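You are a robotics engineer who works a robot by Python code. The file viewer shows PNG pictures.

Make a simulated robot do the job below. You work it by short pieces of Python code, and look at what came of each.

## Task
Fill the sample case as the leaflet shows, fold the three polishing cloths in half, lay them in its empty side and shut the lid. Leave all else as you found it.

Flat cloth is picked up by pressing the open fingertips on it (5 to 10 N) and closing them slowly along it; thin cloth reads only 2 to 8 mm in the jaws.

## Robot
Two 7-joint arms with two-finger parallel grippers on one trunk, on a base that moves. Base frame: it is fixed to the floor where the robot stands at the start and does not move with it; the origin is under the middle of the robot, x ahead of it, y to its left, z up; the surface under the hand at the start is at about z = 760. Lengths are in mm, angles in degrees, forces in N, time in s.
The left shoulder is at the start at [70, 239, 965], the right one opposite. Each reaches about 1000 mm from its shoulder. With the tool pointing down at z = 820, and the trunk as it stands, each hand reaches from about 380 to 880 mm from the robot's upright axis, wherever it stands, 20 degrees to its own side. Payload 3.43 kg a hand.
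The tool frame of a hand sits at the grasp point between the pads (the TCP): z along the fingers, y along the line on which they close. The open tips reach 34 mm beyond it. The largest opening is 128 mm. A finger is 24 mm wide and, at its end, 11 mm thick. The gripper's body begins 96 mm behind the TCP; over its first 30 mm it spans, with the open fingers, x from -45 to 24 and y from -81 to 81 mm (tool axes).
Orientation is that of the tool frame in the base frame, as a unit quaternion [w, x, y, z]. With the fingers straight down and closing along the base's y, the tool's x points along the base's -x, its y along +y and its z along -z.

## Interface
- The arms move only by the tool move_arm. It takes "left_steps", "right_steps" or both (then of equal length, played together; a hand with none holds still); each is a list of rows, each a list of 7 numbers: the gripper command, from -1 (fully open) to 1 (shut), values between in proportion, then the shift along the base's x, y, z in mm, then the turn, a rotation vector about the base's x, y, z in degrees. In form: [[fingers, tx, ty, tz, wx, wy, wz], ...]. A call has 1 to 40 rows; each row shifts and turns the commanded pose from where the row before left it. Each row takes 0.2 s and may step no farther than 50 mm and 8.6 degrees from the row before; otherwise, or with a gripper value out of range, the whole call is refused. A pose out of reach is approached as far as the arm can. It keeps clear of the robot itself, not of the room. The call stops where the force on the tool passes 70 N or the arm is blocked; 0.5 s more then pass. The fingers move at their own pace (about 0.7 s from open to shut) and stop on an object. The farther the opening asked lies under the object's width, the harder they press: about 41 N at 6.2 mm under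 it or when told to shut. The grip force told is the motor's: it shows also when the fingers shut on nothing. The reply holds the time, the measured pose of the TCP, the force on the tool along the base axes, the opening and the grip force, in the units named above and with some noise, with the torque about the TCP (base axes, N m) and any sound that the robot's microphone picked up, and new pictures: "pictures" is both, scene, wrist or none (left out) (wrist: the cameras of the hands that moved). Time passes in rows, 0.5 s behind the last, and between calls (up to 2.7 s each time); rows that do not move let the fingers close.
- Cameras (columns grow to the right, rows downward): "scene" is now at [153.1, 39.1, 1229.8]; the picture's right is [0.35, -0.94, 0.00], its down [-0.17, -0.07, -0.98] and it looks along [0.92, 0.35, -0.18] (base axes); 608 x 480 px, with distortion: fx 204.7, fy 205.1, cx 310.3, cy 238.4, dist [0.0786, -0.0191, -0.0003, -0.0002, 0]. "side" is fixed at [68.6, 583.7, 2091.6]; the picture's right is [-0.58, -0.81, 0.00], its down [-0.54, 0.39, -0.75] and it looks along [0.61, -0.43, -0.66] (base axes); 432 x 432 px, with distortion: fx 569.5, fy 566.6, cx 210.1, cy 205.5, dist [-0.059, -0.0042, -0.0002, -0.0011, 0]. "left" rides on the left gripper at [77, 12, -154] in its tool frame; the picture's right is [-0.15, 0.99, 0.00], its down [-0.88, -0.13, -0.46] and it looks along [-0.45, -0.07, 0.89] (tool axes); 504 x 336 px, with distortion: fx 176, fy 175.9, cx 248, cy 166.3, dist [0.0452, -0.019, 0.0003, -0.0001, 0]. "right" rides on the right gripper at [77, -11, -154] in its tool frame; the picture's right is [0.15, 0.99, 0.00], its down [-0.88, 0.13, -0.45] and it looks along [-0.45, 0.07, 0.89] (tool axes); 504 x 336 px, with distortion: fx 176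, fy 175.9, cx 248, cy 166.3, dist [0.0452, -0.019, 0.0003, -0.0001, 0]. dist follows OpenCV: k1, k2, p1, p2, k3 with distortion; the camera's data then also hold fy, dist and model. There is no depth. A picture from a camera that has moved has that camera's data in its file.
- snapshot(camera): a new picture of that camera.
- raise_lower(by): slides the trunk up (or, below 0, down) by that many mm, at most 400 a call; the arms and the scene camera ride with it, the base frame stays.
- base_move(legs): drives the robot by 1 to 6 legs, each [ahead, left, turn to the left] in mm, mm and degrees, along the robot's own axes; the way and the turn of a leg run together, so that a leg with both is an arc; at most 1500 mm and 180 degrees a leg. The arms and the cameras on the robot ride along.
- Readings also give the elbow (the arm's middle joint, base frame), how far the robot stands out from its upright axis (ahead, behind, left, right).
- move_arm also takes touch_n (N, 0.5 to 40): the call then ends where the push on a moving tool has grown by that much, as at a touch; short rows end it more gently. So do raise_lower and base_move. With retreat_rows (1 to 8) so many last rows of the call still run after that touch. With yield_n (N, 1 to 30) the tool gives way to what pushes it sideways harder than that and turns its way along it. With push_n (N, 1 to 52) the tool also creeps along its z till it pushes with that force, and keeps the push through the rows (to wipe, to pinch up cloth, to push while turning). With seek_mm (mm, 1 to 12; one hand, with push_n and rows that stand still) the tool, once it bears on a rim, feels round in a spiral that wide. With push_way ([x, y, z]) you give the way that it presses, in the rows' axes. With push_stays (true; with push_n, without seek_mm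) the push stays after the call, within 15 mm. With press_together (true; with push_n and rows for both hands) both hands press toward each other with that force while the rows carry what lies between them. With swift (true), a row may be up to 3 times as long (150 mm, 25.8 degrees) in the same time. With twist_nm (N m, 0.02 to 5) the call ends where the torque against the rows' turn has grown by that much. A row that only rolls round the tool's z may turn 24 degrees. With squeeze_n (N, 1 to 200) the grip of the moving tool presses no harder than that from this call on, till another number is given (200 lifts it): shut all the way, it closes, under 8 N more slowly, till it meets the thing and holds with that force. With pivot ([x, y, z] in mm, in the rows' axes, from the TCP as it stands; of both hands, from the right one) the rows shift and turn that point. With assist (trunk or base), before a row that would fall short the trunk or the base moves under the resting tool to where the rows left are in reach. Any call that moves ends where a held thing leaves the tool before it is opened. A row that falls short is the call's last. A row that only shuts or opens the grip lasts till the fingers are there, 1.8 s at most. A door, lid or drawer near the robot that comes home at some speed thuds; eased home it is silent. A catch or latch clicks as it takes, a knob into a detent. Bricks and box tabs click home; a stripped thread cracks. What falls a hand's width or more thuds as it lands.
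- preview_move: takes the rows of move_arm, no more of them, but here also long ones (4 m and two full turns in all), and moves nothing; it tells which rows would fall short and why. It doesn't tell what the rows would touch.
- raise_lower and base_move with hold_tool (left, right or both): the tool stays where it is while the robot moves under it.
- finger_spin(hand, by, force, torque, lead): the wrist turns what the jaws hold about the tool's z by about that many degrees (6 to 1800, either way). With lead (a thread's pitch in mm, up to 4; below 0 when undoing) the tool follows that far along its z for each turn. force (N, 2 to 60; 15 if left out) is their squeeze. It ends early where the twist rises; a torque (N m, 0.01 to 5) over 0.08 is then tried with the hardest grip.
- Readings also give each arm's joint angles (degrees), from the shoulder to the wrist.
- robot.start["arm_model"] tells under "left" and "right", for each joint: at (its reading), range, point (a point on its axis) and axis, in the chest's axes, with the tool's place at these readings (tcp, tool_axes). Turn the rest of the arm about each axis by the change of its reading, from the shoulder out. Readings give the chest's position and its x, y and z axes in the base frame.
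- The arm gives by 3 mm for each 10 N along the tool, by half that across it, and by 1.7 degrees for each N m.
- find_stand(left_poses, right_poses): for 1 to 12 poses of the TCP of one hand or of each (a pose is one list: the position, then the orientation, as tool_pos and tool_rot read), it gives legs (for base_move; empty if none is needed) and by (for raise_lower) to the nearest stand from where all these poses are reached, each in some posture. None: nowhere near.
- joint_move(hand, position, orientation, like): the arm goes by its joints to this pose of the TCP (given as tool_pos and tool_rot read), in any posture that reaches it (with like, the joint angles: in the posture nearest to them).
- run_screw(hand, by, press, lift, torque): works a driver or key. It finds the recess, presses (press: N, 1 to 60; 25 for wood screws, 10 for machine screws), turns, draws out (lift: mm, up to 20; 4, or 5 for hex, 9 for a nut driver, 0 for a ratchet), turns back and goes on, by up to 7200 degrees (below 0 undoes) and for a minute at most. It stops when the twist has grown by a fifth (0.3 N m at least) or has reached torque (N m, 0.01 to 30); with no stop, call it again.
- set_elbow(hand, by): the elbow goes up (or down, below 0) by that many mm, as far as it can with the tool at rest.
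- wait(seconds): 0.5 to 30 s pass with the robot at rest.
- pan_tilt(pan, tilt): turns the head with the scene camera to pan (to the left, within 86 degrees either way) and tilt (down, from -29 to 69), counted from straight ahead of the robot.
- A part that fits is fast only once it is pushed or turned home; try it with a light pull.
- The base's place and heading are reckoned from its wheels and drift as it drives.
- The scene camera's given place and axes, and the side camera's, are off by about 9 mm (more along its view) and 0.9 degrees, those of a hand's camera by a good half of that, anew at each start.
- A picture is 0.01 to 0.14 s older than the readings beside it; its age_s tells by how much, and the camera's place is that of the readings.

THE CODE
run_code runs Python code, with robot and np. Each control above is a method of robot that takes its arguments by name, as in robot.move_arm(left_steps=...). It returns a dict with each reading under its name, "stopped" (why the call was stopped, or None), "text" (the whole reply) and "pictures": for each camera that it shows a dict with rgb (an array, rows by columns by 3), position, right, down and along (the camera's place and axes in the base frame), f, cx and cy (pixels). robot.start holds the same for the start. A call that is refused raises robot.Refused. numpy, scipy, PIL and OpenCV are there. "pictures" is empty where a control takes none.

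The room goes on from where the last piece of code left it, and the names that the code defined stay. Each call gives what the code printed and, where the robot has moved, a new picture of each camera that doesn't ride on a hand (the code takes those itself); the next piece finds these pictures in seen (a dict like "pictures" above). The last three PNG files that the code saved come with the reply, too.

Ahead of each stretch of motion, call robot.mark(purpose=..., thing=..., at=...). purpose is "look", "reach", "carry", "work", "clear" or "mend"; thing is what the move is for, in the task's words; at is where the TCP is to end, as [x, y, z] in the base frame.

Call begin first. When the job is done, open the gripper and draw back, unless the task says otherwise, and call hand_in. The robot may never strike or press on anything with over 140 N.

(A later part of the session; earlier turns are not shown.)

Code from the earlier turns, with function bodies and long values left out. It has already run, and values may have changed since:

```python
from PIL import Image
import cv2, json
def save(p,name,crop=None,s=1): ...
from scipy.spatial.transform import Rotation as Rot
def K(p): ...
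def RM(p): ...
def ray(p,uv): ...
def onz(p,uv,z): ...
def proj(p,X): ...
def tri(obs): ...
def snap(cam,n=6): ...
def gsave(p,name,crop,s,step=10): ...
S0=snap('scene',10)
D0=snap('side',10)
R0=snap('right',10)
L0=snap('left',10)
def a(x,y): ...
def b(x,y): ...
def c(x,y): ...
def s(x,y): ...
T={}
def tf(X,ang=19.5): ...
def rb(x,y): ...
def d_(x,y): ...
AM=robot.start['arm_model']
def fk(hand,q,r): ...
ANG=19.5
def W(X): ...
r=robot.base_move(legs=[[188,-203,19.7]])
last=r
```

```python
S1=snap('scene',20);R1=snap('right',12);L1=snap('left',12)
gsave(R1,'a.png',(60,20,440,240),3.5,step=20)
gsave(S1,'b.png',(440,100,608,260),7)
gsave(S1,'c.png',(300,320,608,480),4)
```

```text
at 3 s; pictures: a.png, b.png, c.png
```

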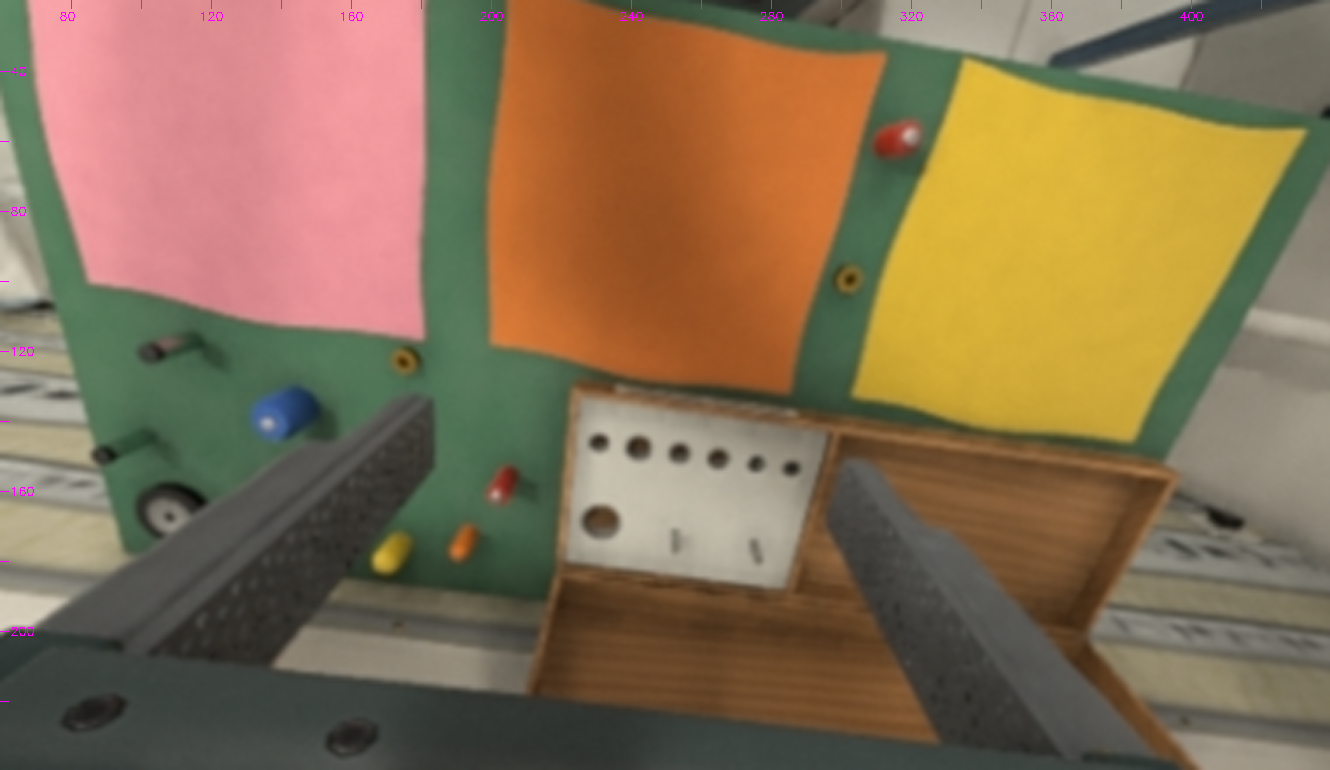

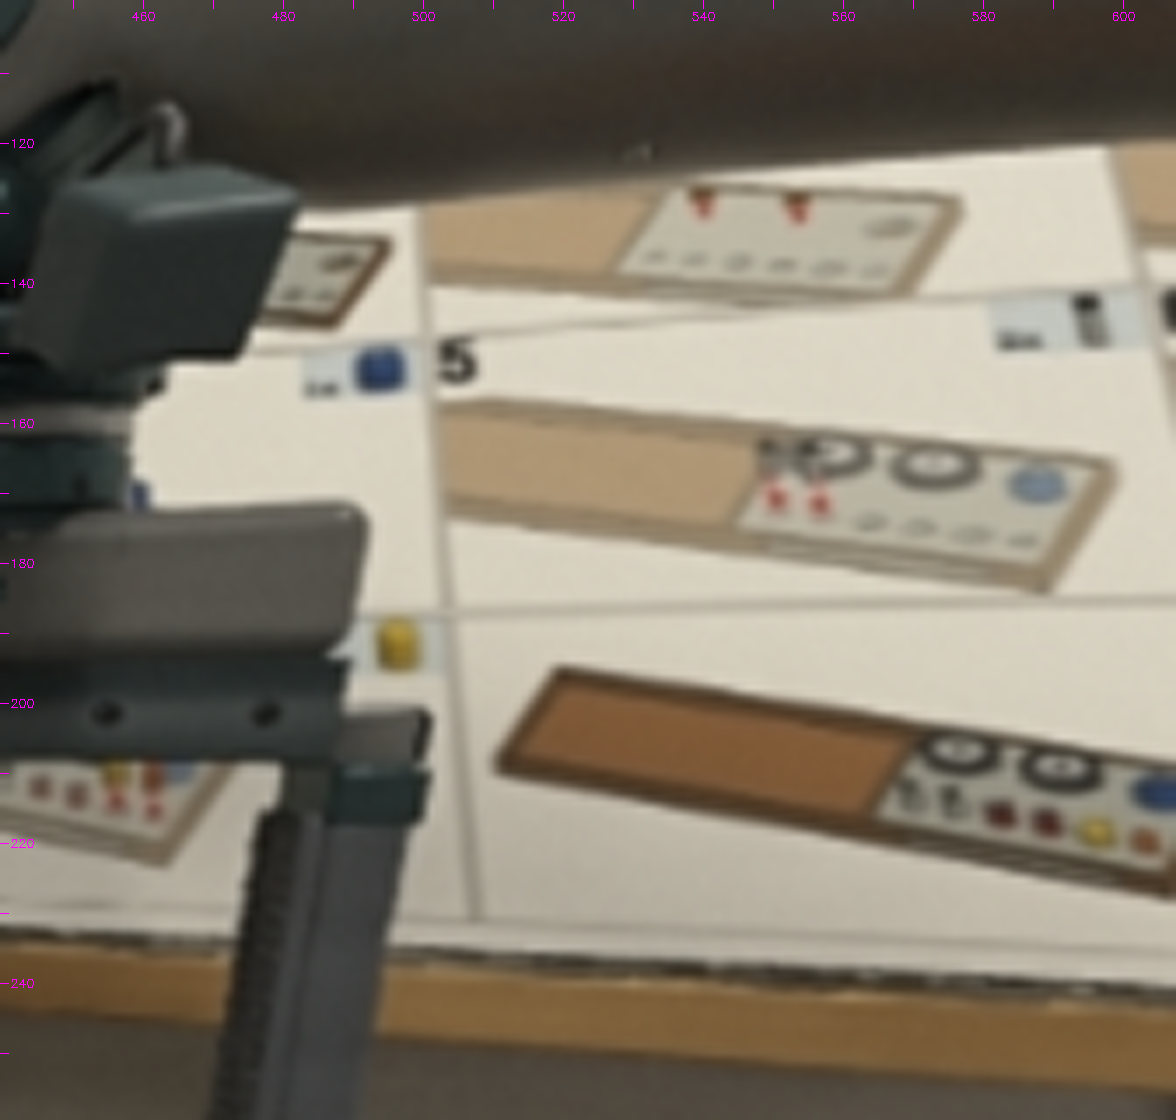

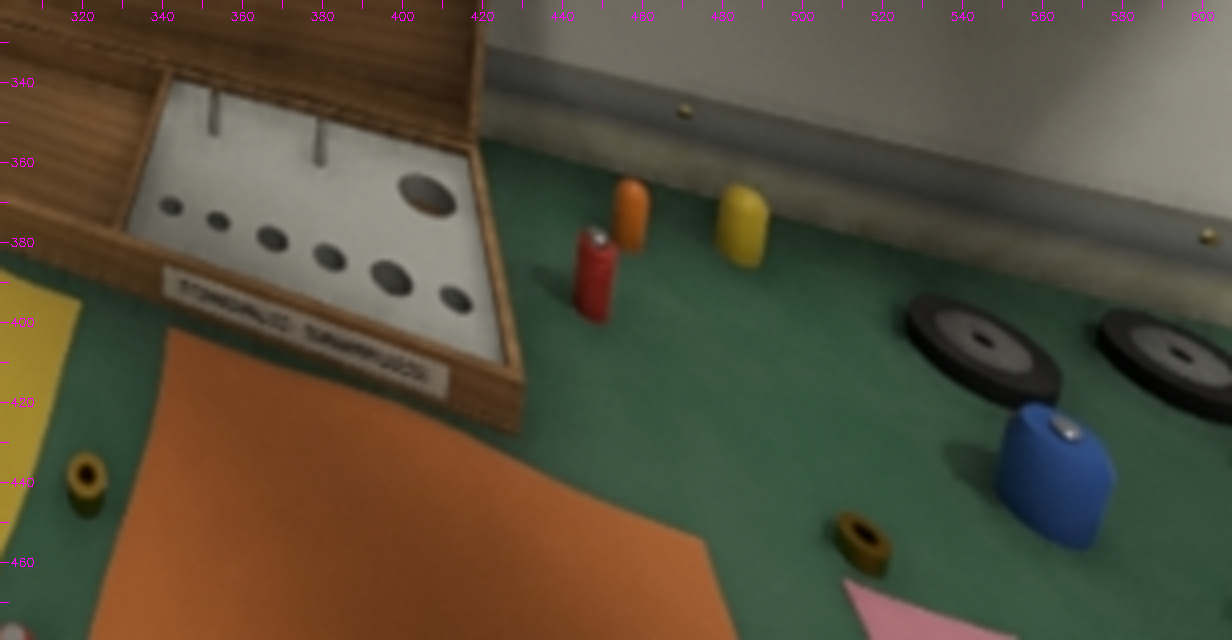

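```python
from scipy.spatial.transform import Slerp
RW=Rot.from_euler('z',ANG,degrees=True)
def Tb(X): return RW.inv().apply(np.array(X,float))
def ori(tilt=0,yaw=0,roll=0):
    # table-frame orientation: tilt>0 fingers point away; yaw about vertical; roll about u
    return Rot.from_euler('z',yaw,degrees=True)*Rot.from_euler('x',roll,degrees=True)*Rot.from_euler('y',-tilt,degrees=True)*Rot.from_matrix(np.diag([-1.,1,-1]))
def pose(hand,r=None):
    r=r or last; q=r[hand+'_tool_rot']
    return Tb(r[hand+'_tool_pos']), RW.inv()*Rot.from_quat([q[1],q[2],q[3],q[0]])
GR={'left':-1.,'right':-1.}
def g_(gap): return float(np.clip(1-gap/64.,-1,1))
def samples(hand,wps,step=35,astep=7,n=None,ease=True,rnd=0):
    p,R=pose(hand);P=[p];Rs=[R];G=[GR[hand]]
    for w in wps:
        P.append(np.array(w[0],float) if w[0] is not None else P[-1]);Rs.append(w[1] if len(w)>1 and w[1] is not None else Rs[-1]);G.append(g_(w[2]) if len(w)>2 and w[2] is not None else G[-1])
    P=np.array(P);c=[0]
    for i in range(1,len(P)):
        c.append(c[-1]+max(np.linalg.norm(P[i]-P[i-1])/step,np.degrees((Rs[i]*Rs[i-1].inv()).magnitude())/astep,1e-3))
    c=np.array(c)
    if n is None: n=max(1,int(np.ceil(c[-1]))+(2 if ease and c[-1]>1.2 else 0))
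    w=np.ones(n)
    if ease and n>=4: w[0]=.45;w[-1]=.3;w[-2]=.7;w[1]=min(w[1],.85)
    t=np.r_[0,np.cumsum(w)]/w.sum()*c[-1];t[-1]=c[-1];t=np.clip(t,0,c[-1])
    Q=np.stack([np.interp(t,c,P[:,k]) for k in range(3)],1)
    for _ in range(rnd): Q[1:-1]=.25*Q[:-2]+.5*Q[1:-1]+.25*Q[2:]
    RR=Slerp(c,Rot.concatenate(Rs))(t);GG=np.interp(t,c,G)
    return Q,RR,GG
def torows(Q,RR,GG):
    return [[float(GG[i])]+RW.apply(Q[i]-Q[i-1]).tolist()+RW.apply((RR[i]*RR[i-1].inv()).as_rotvec(degrees=True)).tolist() for i in range(1,len(Q))]
def rep(r,hands=('right',)):
    for h in hands:
        p,R=pose(h,r);e=(R*ori().inv()).as_euler('ZXY',degrees=True)
        print(h,'pos',p.round(1),'yaw,roll,tilt',np.round([e[0],e[1],-e[2]],1),'F',Tb(r[h+'_ft_force']).round(1),'M',Tb(r[h+'_moment']).round(2),'gap',r[h+'_finger_gap'],r[h+'_finger_force'],'elb',Tb(r[h+'_elbow']).round())
    ex={k:v for k,v in r.items() if not k.startswith(('left_','right_')) and k not in('text','pictures','trunk travel left (down, up)','robot x, y, heading','stands out','chest axes','head pan, tilt')}
    print(ex)
def mv(**k):
    global last
    r=robot.move_arm(**k);last=r
    hs=[h for h in('left','right') if k.get(h+'_steps')]
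    for h in hs: GR[h]=k[h+'_steps'][-1][0]
    rep(r,hs);return r
def go(hand,wps,step=35,astep=7,n=None,ease=True,rnd=0,hold=0,**k):
    rows=torows(*samples(hand,wps,step,astep,n,ease,rnd))
    rows+= [[rows[-1][0],0,0,0,0,0,0]]*hold
    return mv(**{hand+'_steps':rows},**k)
def mark(p,t,at): robot.mark(purpose=p,thing=t,at=W(at).round(1).tolist())
def shot(hand,n=10):
    p=snap(hand,n);p['tool']=pose(hand);p['gap']=last[hand+'_finger_gap'];return p
last=r
R1['tool']=pose('right');R1['gap']=127.9;L1['tool']=pose('left');L1['gap']=127.9
O25=ori(25)
mark('reach','first spacer',[615,-92,797])
go('right',[([625,-150,930],O25,60)])
R2=shot('right')
gsave(R2,'a.png',(0,0,504,260),2.8,step=20)
```

```text
right pos [ 624.  -150.9  931.2] yaw,roll,tilt [-0.   0.1 25.1] F [ 0.7 -0.7  1. ] M [0.12 0.2  0.03] gap 60.1 0.0 elb [ 483. -450. 1304.]
{'stopped': None, 'clock': 5.7, "right joints allow a turn about the tool's z of": [290.0, -100.0], 'chest position': [219.6, -165.0, 964.7]}
at 6 s; pictures: scene, side, a.png
```

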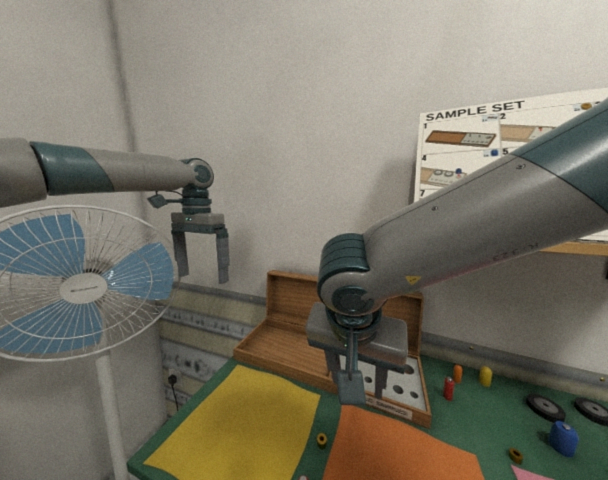

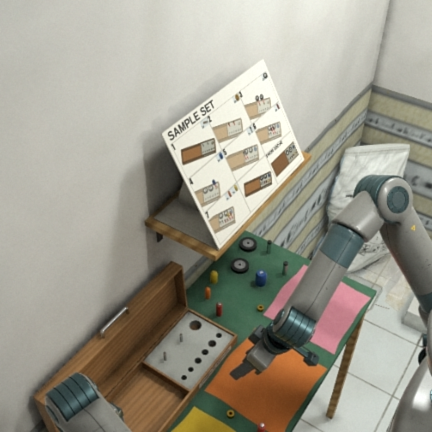

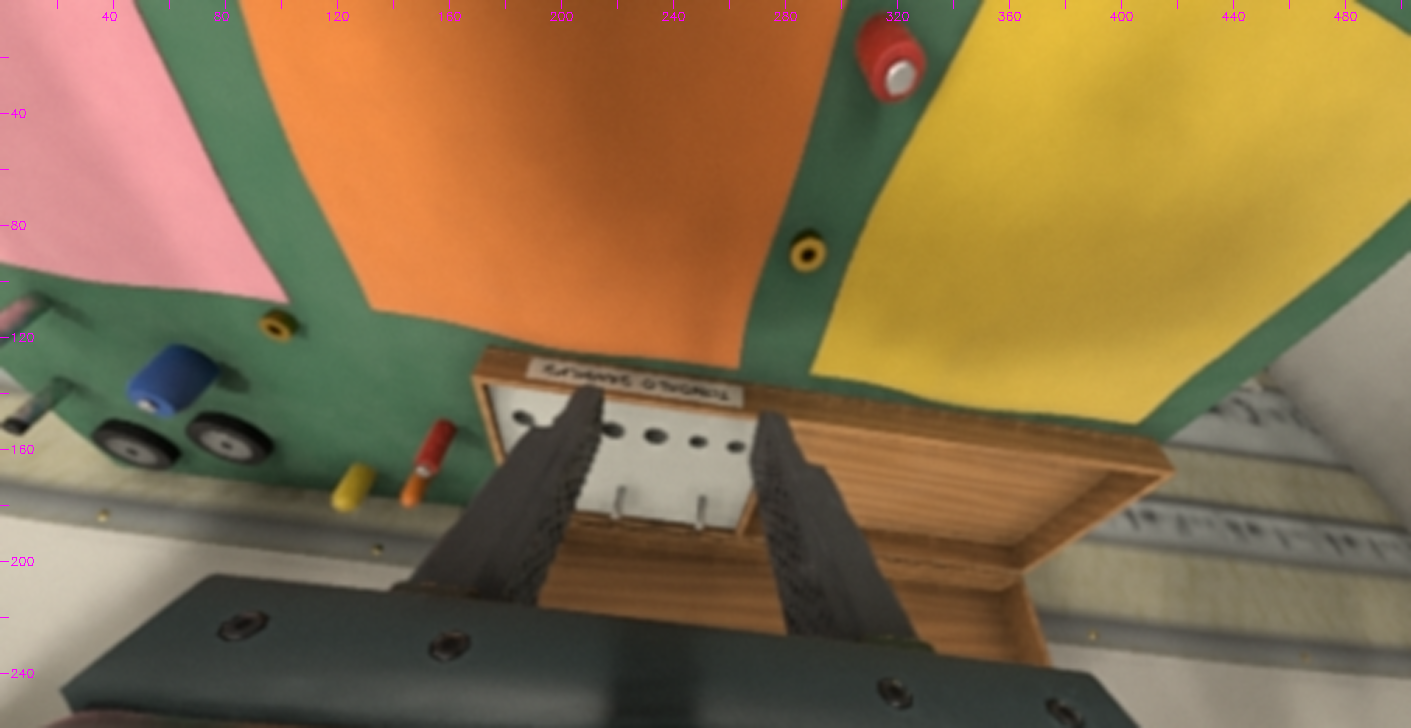

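```python
from scipy.optimize import least_squares
from scipy.ndimage import map_coordinates, gaussian_filter1d
CAL={'right':np.zeros(6),'left':np.zeros(6)}
def cam(p,hand='right',cal=None):
    # corrected camera in table frame
    cal=CAL.get(hand,np.zeros(6)) if cal is None else cal
    M=RM(p)@RW.as_matrix(); o=Tb(p['position'])+M.T@cal[3:]
    M=Rot.from_rotvec(np.radians(cal[:3])).as_matrix()@M
    q=dict(p);q['position']=o;q['right'],q['down'],q['along']=M;return q
def samp(c,X,order=3):
    uv=proj(c,X.reshape(-1,3)).reshape(-1,2);im=c['rgb'].astype(float)
    return np.stack([map_coordinates(im[...,k],[uv[:,1],uv[:,0]],order=order,mode='nearest') for k in range(3)],-1).reshape(X.shape[:-1]+(3,))
def top(c,ctr,half,res=.15,halfv=None):
    hv=halfv or half
    us=ctr[0]-np.arange(-half,half,res);vs=ctr[1]-np.arange(-hv,hv,res)
    U,V=np.meshgrid(us,vs,indexing='ij');return np.clip(samp(c,np.stack([U,V,np.full_like(U,ctr[2])],-1)),0,255).astype(np.uint8)
def cfit(c,ctr,rad,w=(1,1,1),sign=1,win=2.5,arc=None,fixr=False,it=3):
    ctr=np.array(ctr,float).copy();A=np.radians(np.arange(0,360,6) if arc is None else arc)
    for _ in range(it):
        rr=np.arange(max(rad-win,.2),rad+win,.05)
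        X=ctr+np.stack([np.outer(np.cos(A),rr),np.outer(np.sin(A),rr),np.zeros((len(A),len(rr)))],-1)
        I=samp(c,X)@np.array(w,float);G=gaussian_filter1d(I,4,axis=1,order=1,mode='nearest');G=np.abs(G) if sign==0 else G*sign
        e=rr[G.argmax(1)];P=ctr[:2]+np.c_[np.cos(A)*e,np.sin(A)*e]
        f=least_squares(lambda x:np.linalg.norm(P-x[:2],axis=1)-(rad if fixr else x[2]),[ctr[0],ctr[1],rad],loss='soft_l1',f_scale=.2)
        ctr[:2]=f.x[:2]
        if not fixr: rad=f.x[2]
    return ctr,rad,np.median(np.abs(f.fun))
def sheet(ims,name,cols=4):
    h=max(i.shape[0] for i in ims);w=max(i.shape[1] for i in ims);n=len(ims);rows=-(-n//cols)
    S=np.zeros((rows*(h+4),min(cols,n)*(w+4),3),np.uint8)
    for k,i in enumerate(ims): S[(k//cols)*(h+4):(k//cols)*(h+4)+i.shape[0],(k%cols)*(w+4):(k%cols)*(w+4)+i.shape[1]]=i
    Image.fromarray(S).save(name)
def drawc(c,ctr,rad,half=14,res=.14):
    im=top(c,ctr,half,res).copy();m=int(half/res)
    for rr in np.atleast_1d(rad):
        for A in np.radians(np.arange(0,360,15)): cv2.circle(im,(int(round(m+rr/res*np.cos(A))),int(round(m+rr/res*np.sin(A)))),1,(255,0,255),-1)
    cv2.circle(im,(m,m),1,(0,255,255),-1);return im
def r1(x,y): return (60+x/3.5-.5,20+y/3.5-.5)
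def r2(x,y): return (x/2.8-.5,y/2.8-.5)
P12=dict(spA=(r1(848,279),r2(808,255)),spB=(r1(404,361),r2(276,327)),h1=(r1(791,468),r2(736,447)),h2=(r1(756,464),r2(698,441)),h3=(r1(718,458),r2(655,436)),h6=(r1(598,442),r2(522,418)),redA=(r1(911,135),r2(901,78)),redB=(r1(496,496),r2(424,470)),blue=(r1(268,424),r2(147,405)),w2=(r1(170,516),r2(134,447)),vG=(r1(101,456),r2(14,425)),pin1=(r1(758,561),r2(700,526)),pin2=(r1(675,551),r2(617,516)),o_fl=(r1(792,394),r2(739,368)),o_fr=(r1(490,344),r2(370,309)),y_fr=(r1(852,397),r2(811,373)),y_fl=(r1(1134,441),r2(1138,423)),p_fl=(r1(424,340),r2(290,303)))
E={}
for k,(u,v) in P12.items():
    X,e=tri([(cam(R1),u),(cam(R2),v)]);E[k]=X;print(k,X,e)
```

```text
spA [628.6 -98.4 767.3] [[0.5, 0.1], [-0.8, -0.3]]
spB [ 741.8 -437.3  766.1] [[-0.1, -0.1], [0.2, 0.1]]
h1 [ 779.4 -108.7  785.6] [[0.3, 0.1], [-0.3, -0.1]]
h2 [ 781.1 -138.5  783.2] [[0.2, 0.1], [-0.2, -0.1]]
h3 [ 779.6 -172.1  785.4] [[0.1, 0.0], [-0.1, -0.1]]
h6 [ 780.9 -273.8  784. ] [[0.1, 0.1], [-0.1, -0.1]]
redA [538.  -95.8 806.9] [[0.5, 0.1], [-1.0, -0.4]]
redB [ 831.6 -351.   808.1] [[0.1, 0.1], [-0.2, -0.1]]
blue [ 795.4 -527.7  806.5] [[-0.3, -0.2], [0.5, 0.2]]
w2 [ 917.  -650.3  765. ] [[-0.1, -0.1], [0.2, 0.1]]
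vG [ 842.9 -659.8  806. ] [[-0.2, -0.2], [0.4, 0.1]]
pin1 [ 857.5 -124.3  813.8] [[0.1, 0.0], [-0.1, -0.1]]
pin2 [ 858.8 -196.7  813. ] [[0.1, 0.0], [-0.1, -0.1]]
o_fl [ 723.6 -117.3  758.6] [[0.0, 0.0], [-0.1, -0.0]]
o_fr [ 719.1 -370.6  759.9] [[-0.1, -0.1], [0.1, 0.1]]
y_fr [719.  -65.8 758.1] [[0.3, 0.1], [-0.4, -0.1]]
y_fl [720.8 181.6 761.6] [[0.6, -0.1], [-1.0, -0.1]]
p_fl [ 724.  -422.9  760.2] [[-0.1, -0.1], [0.2, 0.1]]
at 6 s; pictures: none, as the robot has not moved
```

```python
go('right',[([612,-99,830],O25,30)],step=30)
R3=shot('right')
gsave(R3,'a.png',(90,60,410,240),4,step=10)
ims=[]
for p in (R1,R2,R3):
    c_=cam(p)
    ims.append(top(c_,[629,-98,768],20,.14))
sheet(ims,'b.png')
```

```text
right pos [612.  -99.6 829.9] yaw,roll,tilt [-0.1 -0.3 24.9] F [ 1.3 -0.6  1.2] M [0.12 0.31 0.04] gap 29.1 0.1 elb [ 505. -357. 1266.]
{'stopped': None, 'clock': 7.6, "right joints allow a turn about the tool's z of": [70.0, -110.0], 'chest position': [219.5, -164.7, 964.7]}
at 8 s; pictures: scene, side, a.png, b.png
```

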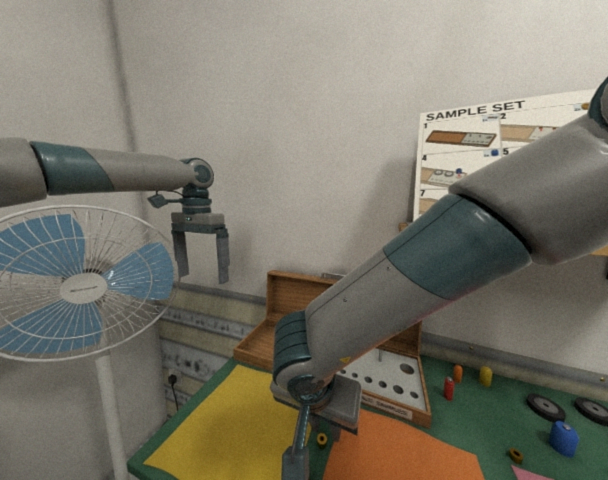

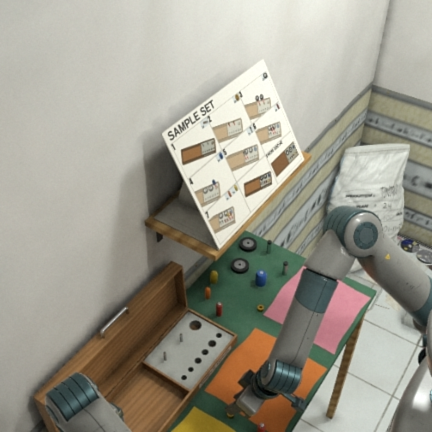

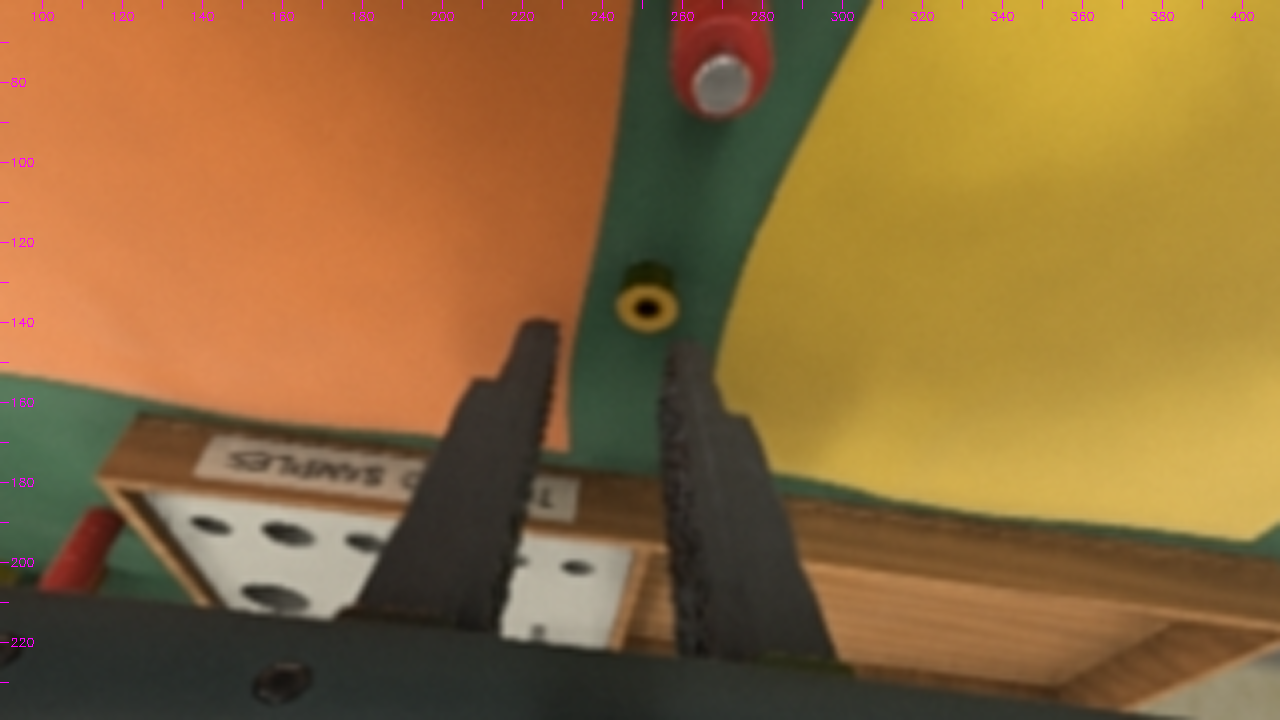

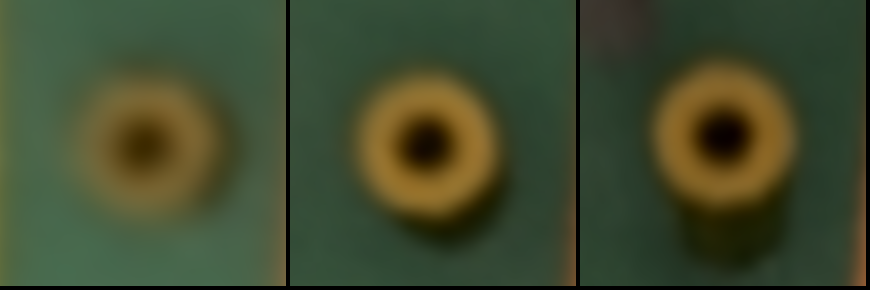

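```python
def t2w(p,X): return p['tool'][0]+p['tool'][1].apply(np.array(X,float))
def over(p,crop,s,lines,hand='right',col=(0,255,255)):
    c_=cam(p,hand);im=p['rgb'][crop[1]:crop[3],crop[0]:crop[2]]
    im=(255*(im/255.)**.7).astype(np.uint8)
    im=cv2.resize(im,None,fx=s,fy=s,interpolation=cv2.INTER_CUBIC).copy()
    for L in lines:
        uv=(proj(c_,L).reshape(-1,2)-crop[:2]+.5)*s-.5
        if len(uv)==1: cv2.circle(im,tuple(uv[0].round().astype(int).tolist()),2,col,-1)
        else: cv2.polylines(im,[(uv*16).round().astype(np.int32)],False,col,1,cv2.LINE_AA,4)
    return im
def flines(p):
    g=p['gap']/2;L=[]
    for sg in(1,-1):
        L.append(t2w(p,[[12,sg*g,-30],[12,sg*g,34],[-12,sg*g,34],[-12,sg*g,-30]]));L.append(t2w(p,[[12,sg*g,34],[12,sg*(g+11),34],[12,sg*(g+11),10]]))
    return L
Image.fromarray(over(R3,(195,115,305,200),11,flines(R3))).save('a.png')
Image.fromarray(over(R2,(180,120,310,200),10,flines(R2))).save('b.png')
Image.fromarray(over(R1,(140,120,340,200),7,flines(R1))).save('c.png')
```

```text
at 8 s; pictures: a.png, b.png, c.png
```

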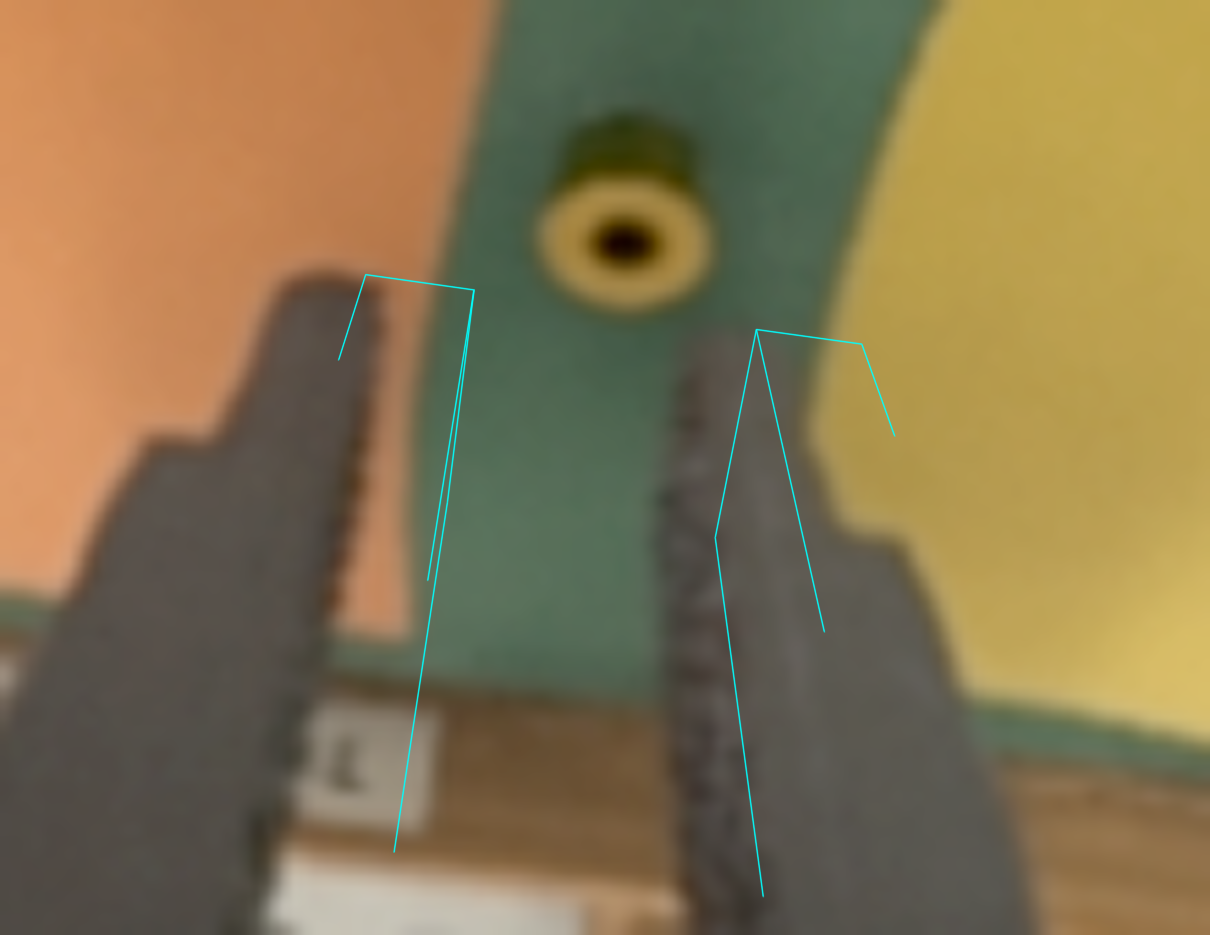

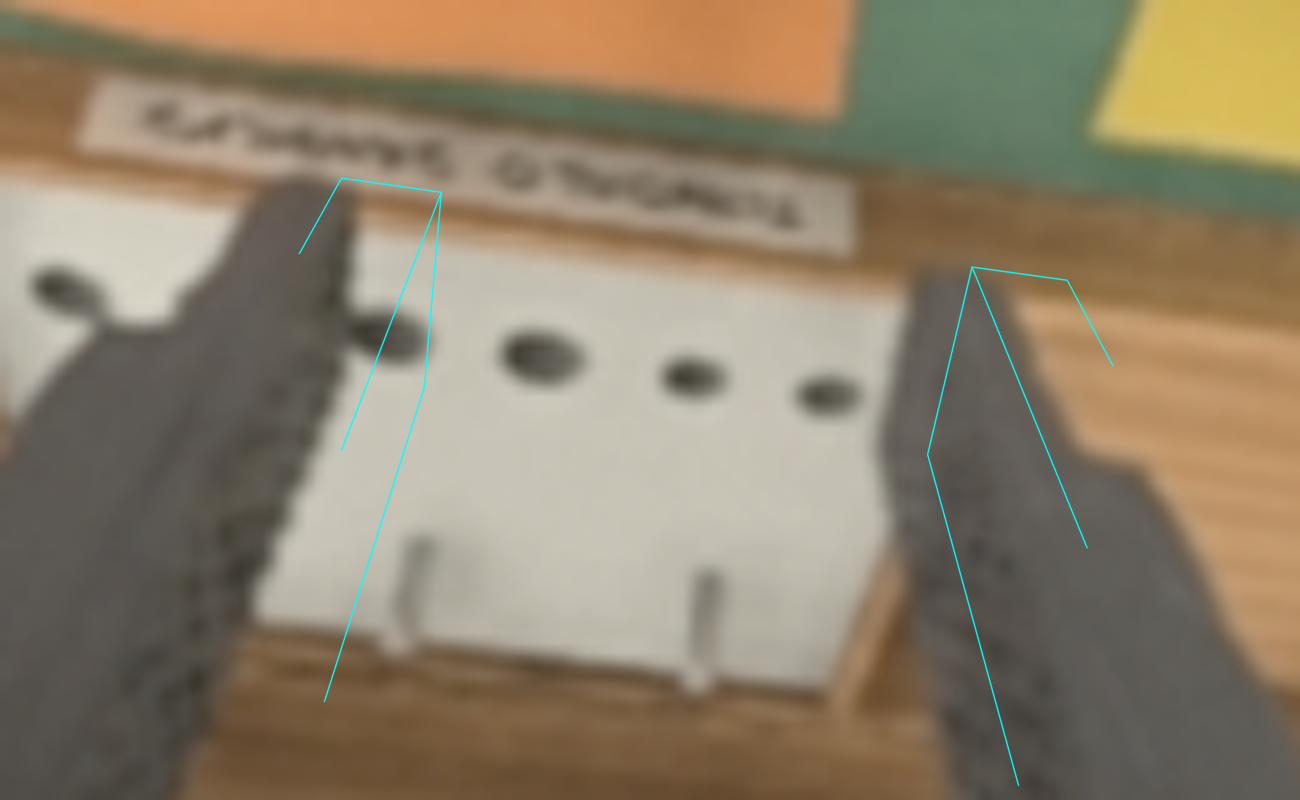

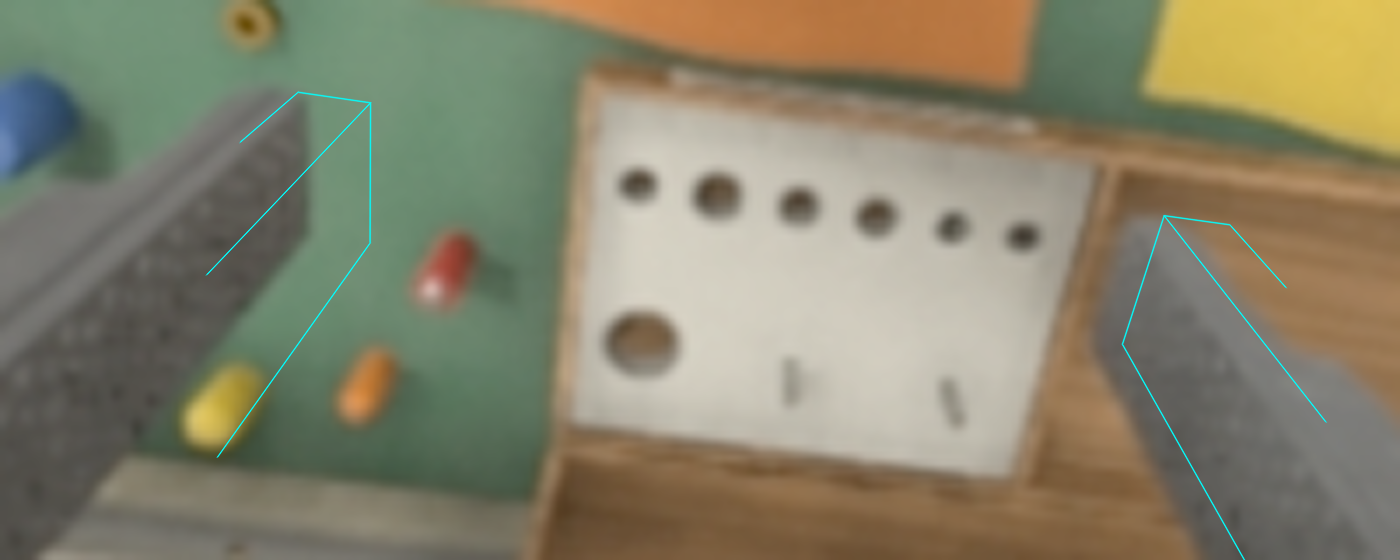

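```python
def px(crop,s,x,y): return np.array([crop[0]+(x+.5)/s-.5,crop[1]+(y+.5)/s-.5])
FO=[(R1,(-12,-1),px((140,120),7,308,236)),(R1,(12,-1),px((140,120),7,305,90)),(R1,(-12,1),px((140,120),7,1096,341)),(R1,(12,1),px((140,120),7,1133,215)),
(R2,(12,-1),px((180,120),10,357,180)),(R2,(12,1),px((180,120),10,914,264)),(R2,(-12,1),px((180,120),10,877,450)),
(R3,(12,-1),px((195,115),11,384,276)),(R3,(12,1),px((195,115),11,691,324)),(R3,(-12,1),px((195,115),11,655,525))]
def r3(x,y): return (90+x/4-.5,60+y/4-.5)
OBS=[]  # (name, picture, uv, sigma)
for k,(u,v) in P12.items():
    if k in('spA','spB','h1','h2','h3','h6'): continue
    OBS+= [(k,R1,np.array(u),.5),(k,R2,np.array(v),.5)]
OBS+=[('redA',R3,np.array(r3(722,85)),.4),('o_fl',R3,np.array(r3(570,453)),.5),('y_fl',R3,np.array(r3(1253,541)),.7)]
def circ_obs(name,p,uv,z,rad,w,sign,sig=.15,win=2.5,hand='right'):
    c_=cam(p,hand);X,rd,e=cfit(c_,onz(c_,uv,z),rad,w,sign,win);print(name,X.round(2),round(rd,2),round(e,2));return (name,p,proj(c_,X),sig)
for p,uv in((R1,r1(848,279)),(R2,r2(808,255)),(R3,r3(647,308))): OBS.append(circ_obs('spA',p,uv,768,4,(1,.5,0),1))
for p,uv in((R1,r1(404,361)),(R2,r2(276,327))): OBS.append(circ_obs('spB',p,uv,768,4,(1,.5,0),1,.3))
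HR=dict(h1=6.5,h2=6.5,h3=8,h4=8,h5=10,h6=7.5,hD=17.5)
for k,p,uv in [('h1',R1,r1(791,468)),('h1',R2,r2(736,447)),('h1',R3,r3(577,568)),('h2',R1,r1(756,464)),('h2',R2,r2(698,441)),('h3',R1,r1(718,458)),('h3',R2,r2(655,436)),('h4',R1,r1(679,453)),('h5',R1,r1(638,448)),('h5',R3,r3(289,534)),('h6',R1,r1(598,442)),('h6',R2,r2(522,418)),('h6',R3,r3(210,525)),('hD',R1,r1(601,522)),('hD',R3,r3(275,598))]:
    o=circ_obs(k,p,uv,785,HR[k],(1,1,1),1,.25,3)
    if k!='h4': OBS.append(o)
def BA(OBS,FO,hand='right',zpri={},verbose=True):
    names=sorted({o[0] for o in OBS});pics=[]
    for o in OBS:
        if not any(o[1] is q for q in pics): pics.append(o[1])
    X0=[]
    for k in names:
        ob=[(cam(o[1],hand),o[2]) for o in OBS if o[0]==k]
        X0.append(tri(ob)[0] if len(ob)>1 else onz(ob[0][0],ob[0][1],zpri[k][0]))
    npc=len(pics)
    def res(x,split=False):
        cal=x[:6];dp=x[8:8+6*npc].reshape(-1,6);X=x[8+6*npc:].reshape(-1,3);out=[];cs=[cam(p,hand,cal+dp[i]) for i,p in enumerate(pics)]
        for k,p,uv,sg in OBS:
            i=[j for j,q in enumerate(pics) if q is p][0];out.append((proj(cs[i],X[names.index(k)])-uv)/sg)
        fo=[(proj(cam(p,hand,cal),t2w(p,[f[0],f[1]*(p['gap']/2+x[6]),34+x[7]]))-uv)/.4 for p,f,uv in FO]
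        zp=[(X[names.index(k)][2]-z)/sg for k,(z,sg) in zpri.items() if k in names]
        if split: return out,fo
        return np.r_[np.ravel(out),np.ravel(fo),cal[:3]/.6,cal[3:]/5,x[6]/1.5,x[7]/.7,(dp[:,:3]/.08).ravel(),(dp[:,3:]/.4).ravel(),zp]
    f=least_squares(res,np.r_[CAL[hand],0,0,np.zeros(6*npc),np.ravel(X0)],loss='soft_l1',f_scale=1.5)
    sd=np.sqrt(np.diag(np.linalg.inv(f.jac.T@f.jac)))
    X=f.x[8+6*npc:].reshape(-1,3)
    if verbose:
        print('cal',f.x[:8].round(2),'sd',sd[:8].round(2),'cost',round(f.cost,1));o,fo=res(f.x,True)
        print('fingers',(np.array(fo)*.4).round(1).tolist())
        for i,k in enumerate(names): print(k,X[i].round(1),[(o[j]*ob[3]).round(1).tolist() for j,ob in enumerate(OBS) if ob[0]==k])
    return f.x[:6],dict(zip(names,X))
ZP={k:(761,1.5) for k in('o_fl','o_fr','y_fr','y_fl','p_fl')}
cal,E=BA(OBS,FO,zpri=ZP);CAL['right']=cal
```

```text
spA [628.63 -98.25 768.  ] 3.23 0.1
spA [628.77 -97.03 768.  ] 3.68 0.05
spA [629.88 -98.09 768.  ] 3.84 0.05
spB [ 742.65 -437.02  768.  ] 3.3 0.2
spB [ 742.68 -438.15  768.  ] 3.31 0.14
h1 [ 780.32 -108.85  785.  ] 6.35 0.05
h1 [ 780.63 -107.58  785.  ] 6.75 0.1
h1 [ 782.32 -108.19  785.  ] 7.1 0.2
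h2 [ 780.63 -138.76  785.  ] 6.7 0.15
h2 [ 780.52 -137.62  785.  ] 6.77 0.15
h3 [ 781.02 -171.85  785.  ] 8.49 0.1
h3 [ 780.57 -171.04  785.  ] 8.97 0.15
h4 [ 780.69 -205.    785.  ] 8.35 0.1
h5 [ 780.97 -239.42  785.  ] 10.23 0.15
h5 [ 782.37 -240.72  785.  ] 10.98 0.2
h6 [ 781.14 -272.51  785.  ] 7.43 0.15
h6 [ 780.04 -272.13  785.  ] 7.65 0.2
h6 [ 782.26 -274.24  785.  ] 8.04 0.21
hD [ 855.74 -263.33  785.  ] 16.79 0.17
hD [ 857.57 -265.35  785.  ] 16.85 0.3
cal [-0.17 -0.39  0.14  6.15  1.05  4.18  1.03 -0.04] sd [0.28 0.19 0.17 0.7  1.08 1.25 0.29 0.66] cost 10.7
fingers [[-0.2, -0.0], [-0.0, 0.2], [-0.9, 0.3], [-0.3, -0.4], [0.0, -0.1], [0.6, -0.4], [-0.1, 0.2], [0.2, 0.0], [0.4, -0.3], [0.1, 0.8]]
blue [ 795.2 -514.5  806. ] [[-0.1, -0.1], [0.1, 0.1]]
h1 [778.7 -99.6 784.9] [[0.0, 0.0], [0.0, -0.0], [-0.0, 0.0]]
h2 [ 779.1 -129.3  784.7] [[0.0, 0.0], [-0.0, -0.0]]
h3 [ 779.6 -162.3  784.4] [[-0.0, -0.0], [0.0, 0.0]]
h5 [ 779.8 -229.4  784.5] [[0.0, 0.0], [-0.0, -0.0]]
h6 [ 780.  -262.4  784.3] [[-0.0, -0.0], [0.0, 0.1], [-0.0, -0.1]]
hD [ 854.  -253.1  784.1] [[-0.1, -0.1], [0.0, 0.0]]
o_fl [ 721.2 -109.6  761.3] [[-0.1, -0.1], [0.0, 0.3], [0.1, -0.2]]
o_fr [ 718.7 -359.3  761. ] [[0.0, -0.0], [-0.0, 0.0]]
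p_fl [ 723.9 -411.   761. ] [[0.0, 0.0], [-0.0, -0.0]]
pin1 [ 855.4 -115.2  813. ] [[-0.0, -0.0], [0.0, 0.0]]
pin2 [ 857.  -186.9  812.2] [[0.0, 0.0], [-0.0, -0.0]]
redA [538.6 -89.3 810.3] [[0.4, 0.4], [0.0, -0.1], [-0.1, -0.0]]
redB [ 830.7 -339.7  807.2] [[0.2, 0.2], [-0.2, -0.1]]
spA [627.6 -90.7 770.7] [[-0.0, -0.0], [-0.0, -0.0], [0.0, 0.0]]
spB [ 741.9 -424.9  769.3] [[-0.0, -0.0], [0.0, 0.0]]
vG [ 842.9 -644.4  805.1] [[0.0, 0.0], [-0.0, -0.0]]
w2 [ 916.1 -634.6  764.2] [[0.1, 0.1], [-0.0, -0.0]]
y_fl [718.8 189.6 761.2] [[0.3, -0.0], [0.1, 0.0], [-0.4, -0.2]]
y_fr [716.3 -58.6 760.7] [[0.1, -0.1], [-0.1, 0.1]]
at 8 s; pictures: none, as the robot has not moved
```

```python
mark('reach','first spacer',[617,-90.7,798.5])
go('right',[([616,-91.2,813],O25,27),([617,-90.7,798.5],O25,27)],step=12)
R4=shot('right')
c_=cam(R4);X,rd,e=cfit(c_,[627.6,-90.7,770.7],4,(1,.5,0),1);print(X,rd,e, cfit(c_,X,9.7,(1,.3,-.5),-1))
Image.fromarray(over(R4,(195,115,305,200),9,flines(R4))).save('a.png')
```

```text
right pos [617.2 -90.4 798.7] yaw,roll,tilt [ 0.1  0.1 25. ] F [ 0.7 -0.4  1.3] M [0.06 0.2  0.01] gap 26.0 0.1 elb [ 528. -347. 1237.]
{'stopped': None, 'clock': 9.0, "right joints allow a turn about the tool's z of": [100.0, -110.0], 'chest position': [219.5, -164.6, 964.7]}
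[627.31272175 -90.79556907 770.7       ] 3.735564068721325 0.07447884490294832 (array([627.44532394, -90.52669699, 770.7       ]), np.float64(9.372083299233312), np.float64(0.052572929317280526))
at 9 s; pictures: scene, side, a.png
```

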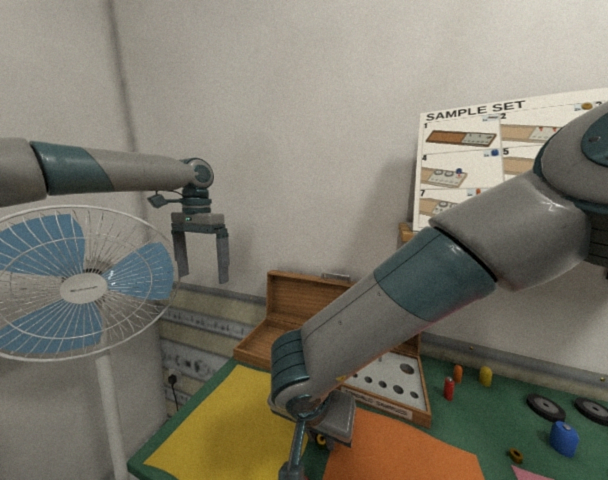

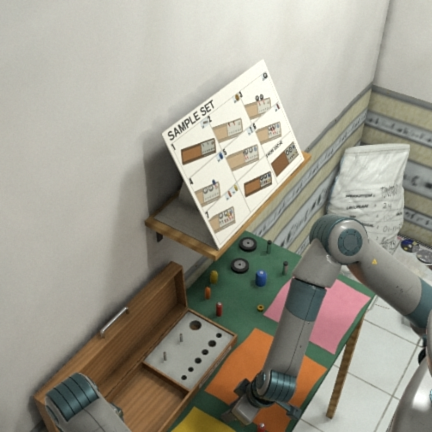

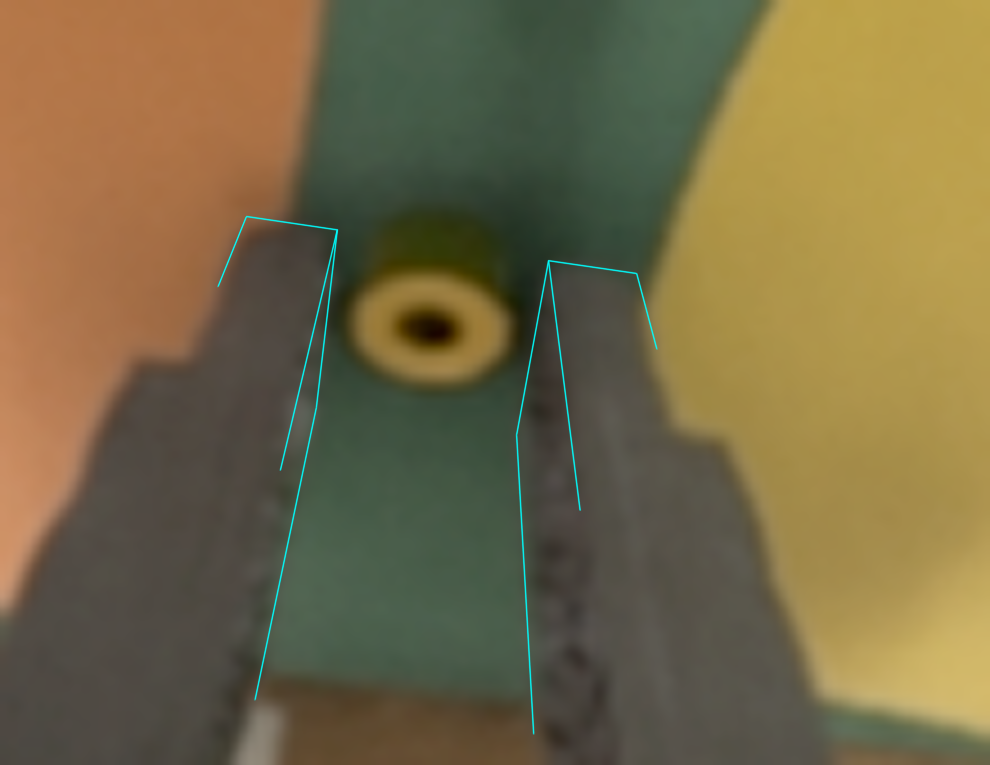

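```python
def grip(hand,n): return mv(**{hand+'_steps':[[1,0,0,0,0,0,0]]},squeeze_n=n)
def intool(p,X): return p['tool'][1].inv().apply(np.array(X)-p['tool'][0])
grip('right',20)
R5=shot('right');c_=cam(R5);X,rd,e=cfit(c_,[627.6,-90.7,770.7],9.4,(1,.3,-.5),-1);print(X,rd,e);HT=intool(R5,X);print('in tool',HT)
mark('carry','first spacer',[845,-115,830])
go('right',[([620,-91,835],O25),([680,-98,862],O25),([790,-109,868],O25)],step=35,rnd=1)
R6=shot('right')
gsave(R6,'a.png',(130,90,350,220),6,step=10)
print(intool(R6,cfit(cam(R6),t2w(R6,HT),9.4,(1,.3,-1.3),-1)[0]))
```

```text
right pos [616.6 -90.4 798.6] yaw,roll,tilt [ 0.2 -0.1 25. ] F [ 1.9 -0.4  0.9] M [0.09 0.37 0.01] gap 16.9 19.8 elb [ 528. -347. 1237.]
{'stopped': None, 'clock': 10.1, "right joints allow a turn about the tool's z of": [100.0, -110.0], 'chest position': [219.6, -164.6, 964.6]}
[627.38870409 -90.45345581 770.7       ] 9.188917771178753 0.17399432581707863
in tool [ 1.97689656e+00 -2.66484870e-02  2.98522371e+01]
right pos [ 789.9 -109.3  867.8] yaw,roll,tilt [ 0.2 -0.  25.2] F [ 1.  -0.7  0.8] M [0.13 0.24 0.04] gap 16.9 19.6 elb [ 571. -407. 1204.]
{'stopped': None, 'clock': 12.3, "right joints allow a turn about the tool's z of": [170.0, -80.0], 'chest position': [220.2, -164.6, 964.9]}
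[ 5.18000994 -0.55578639 28.34600315]
at 12 s; pictures: scene, side, a.png
```

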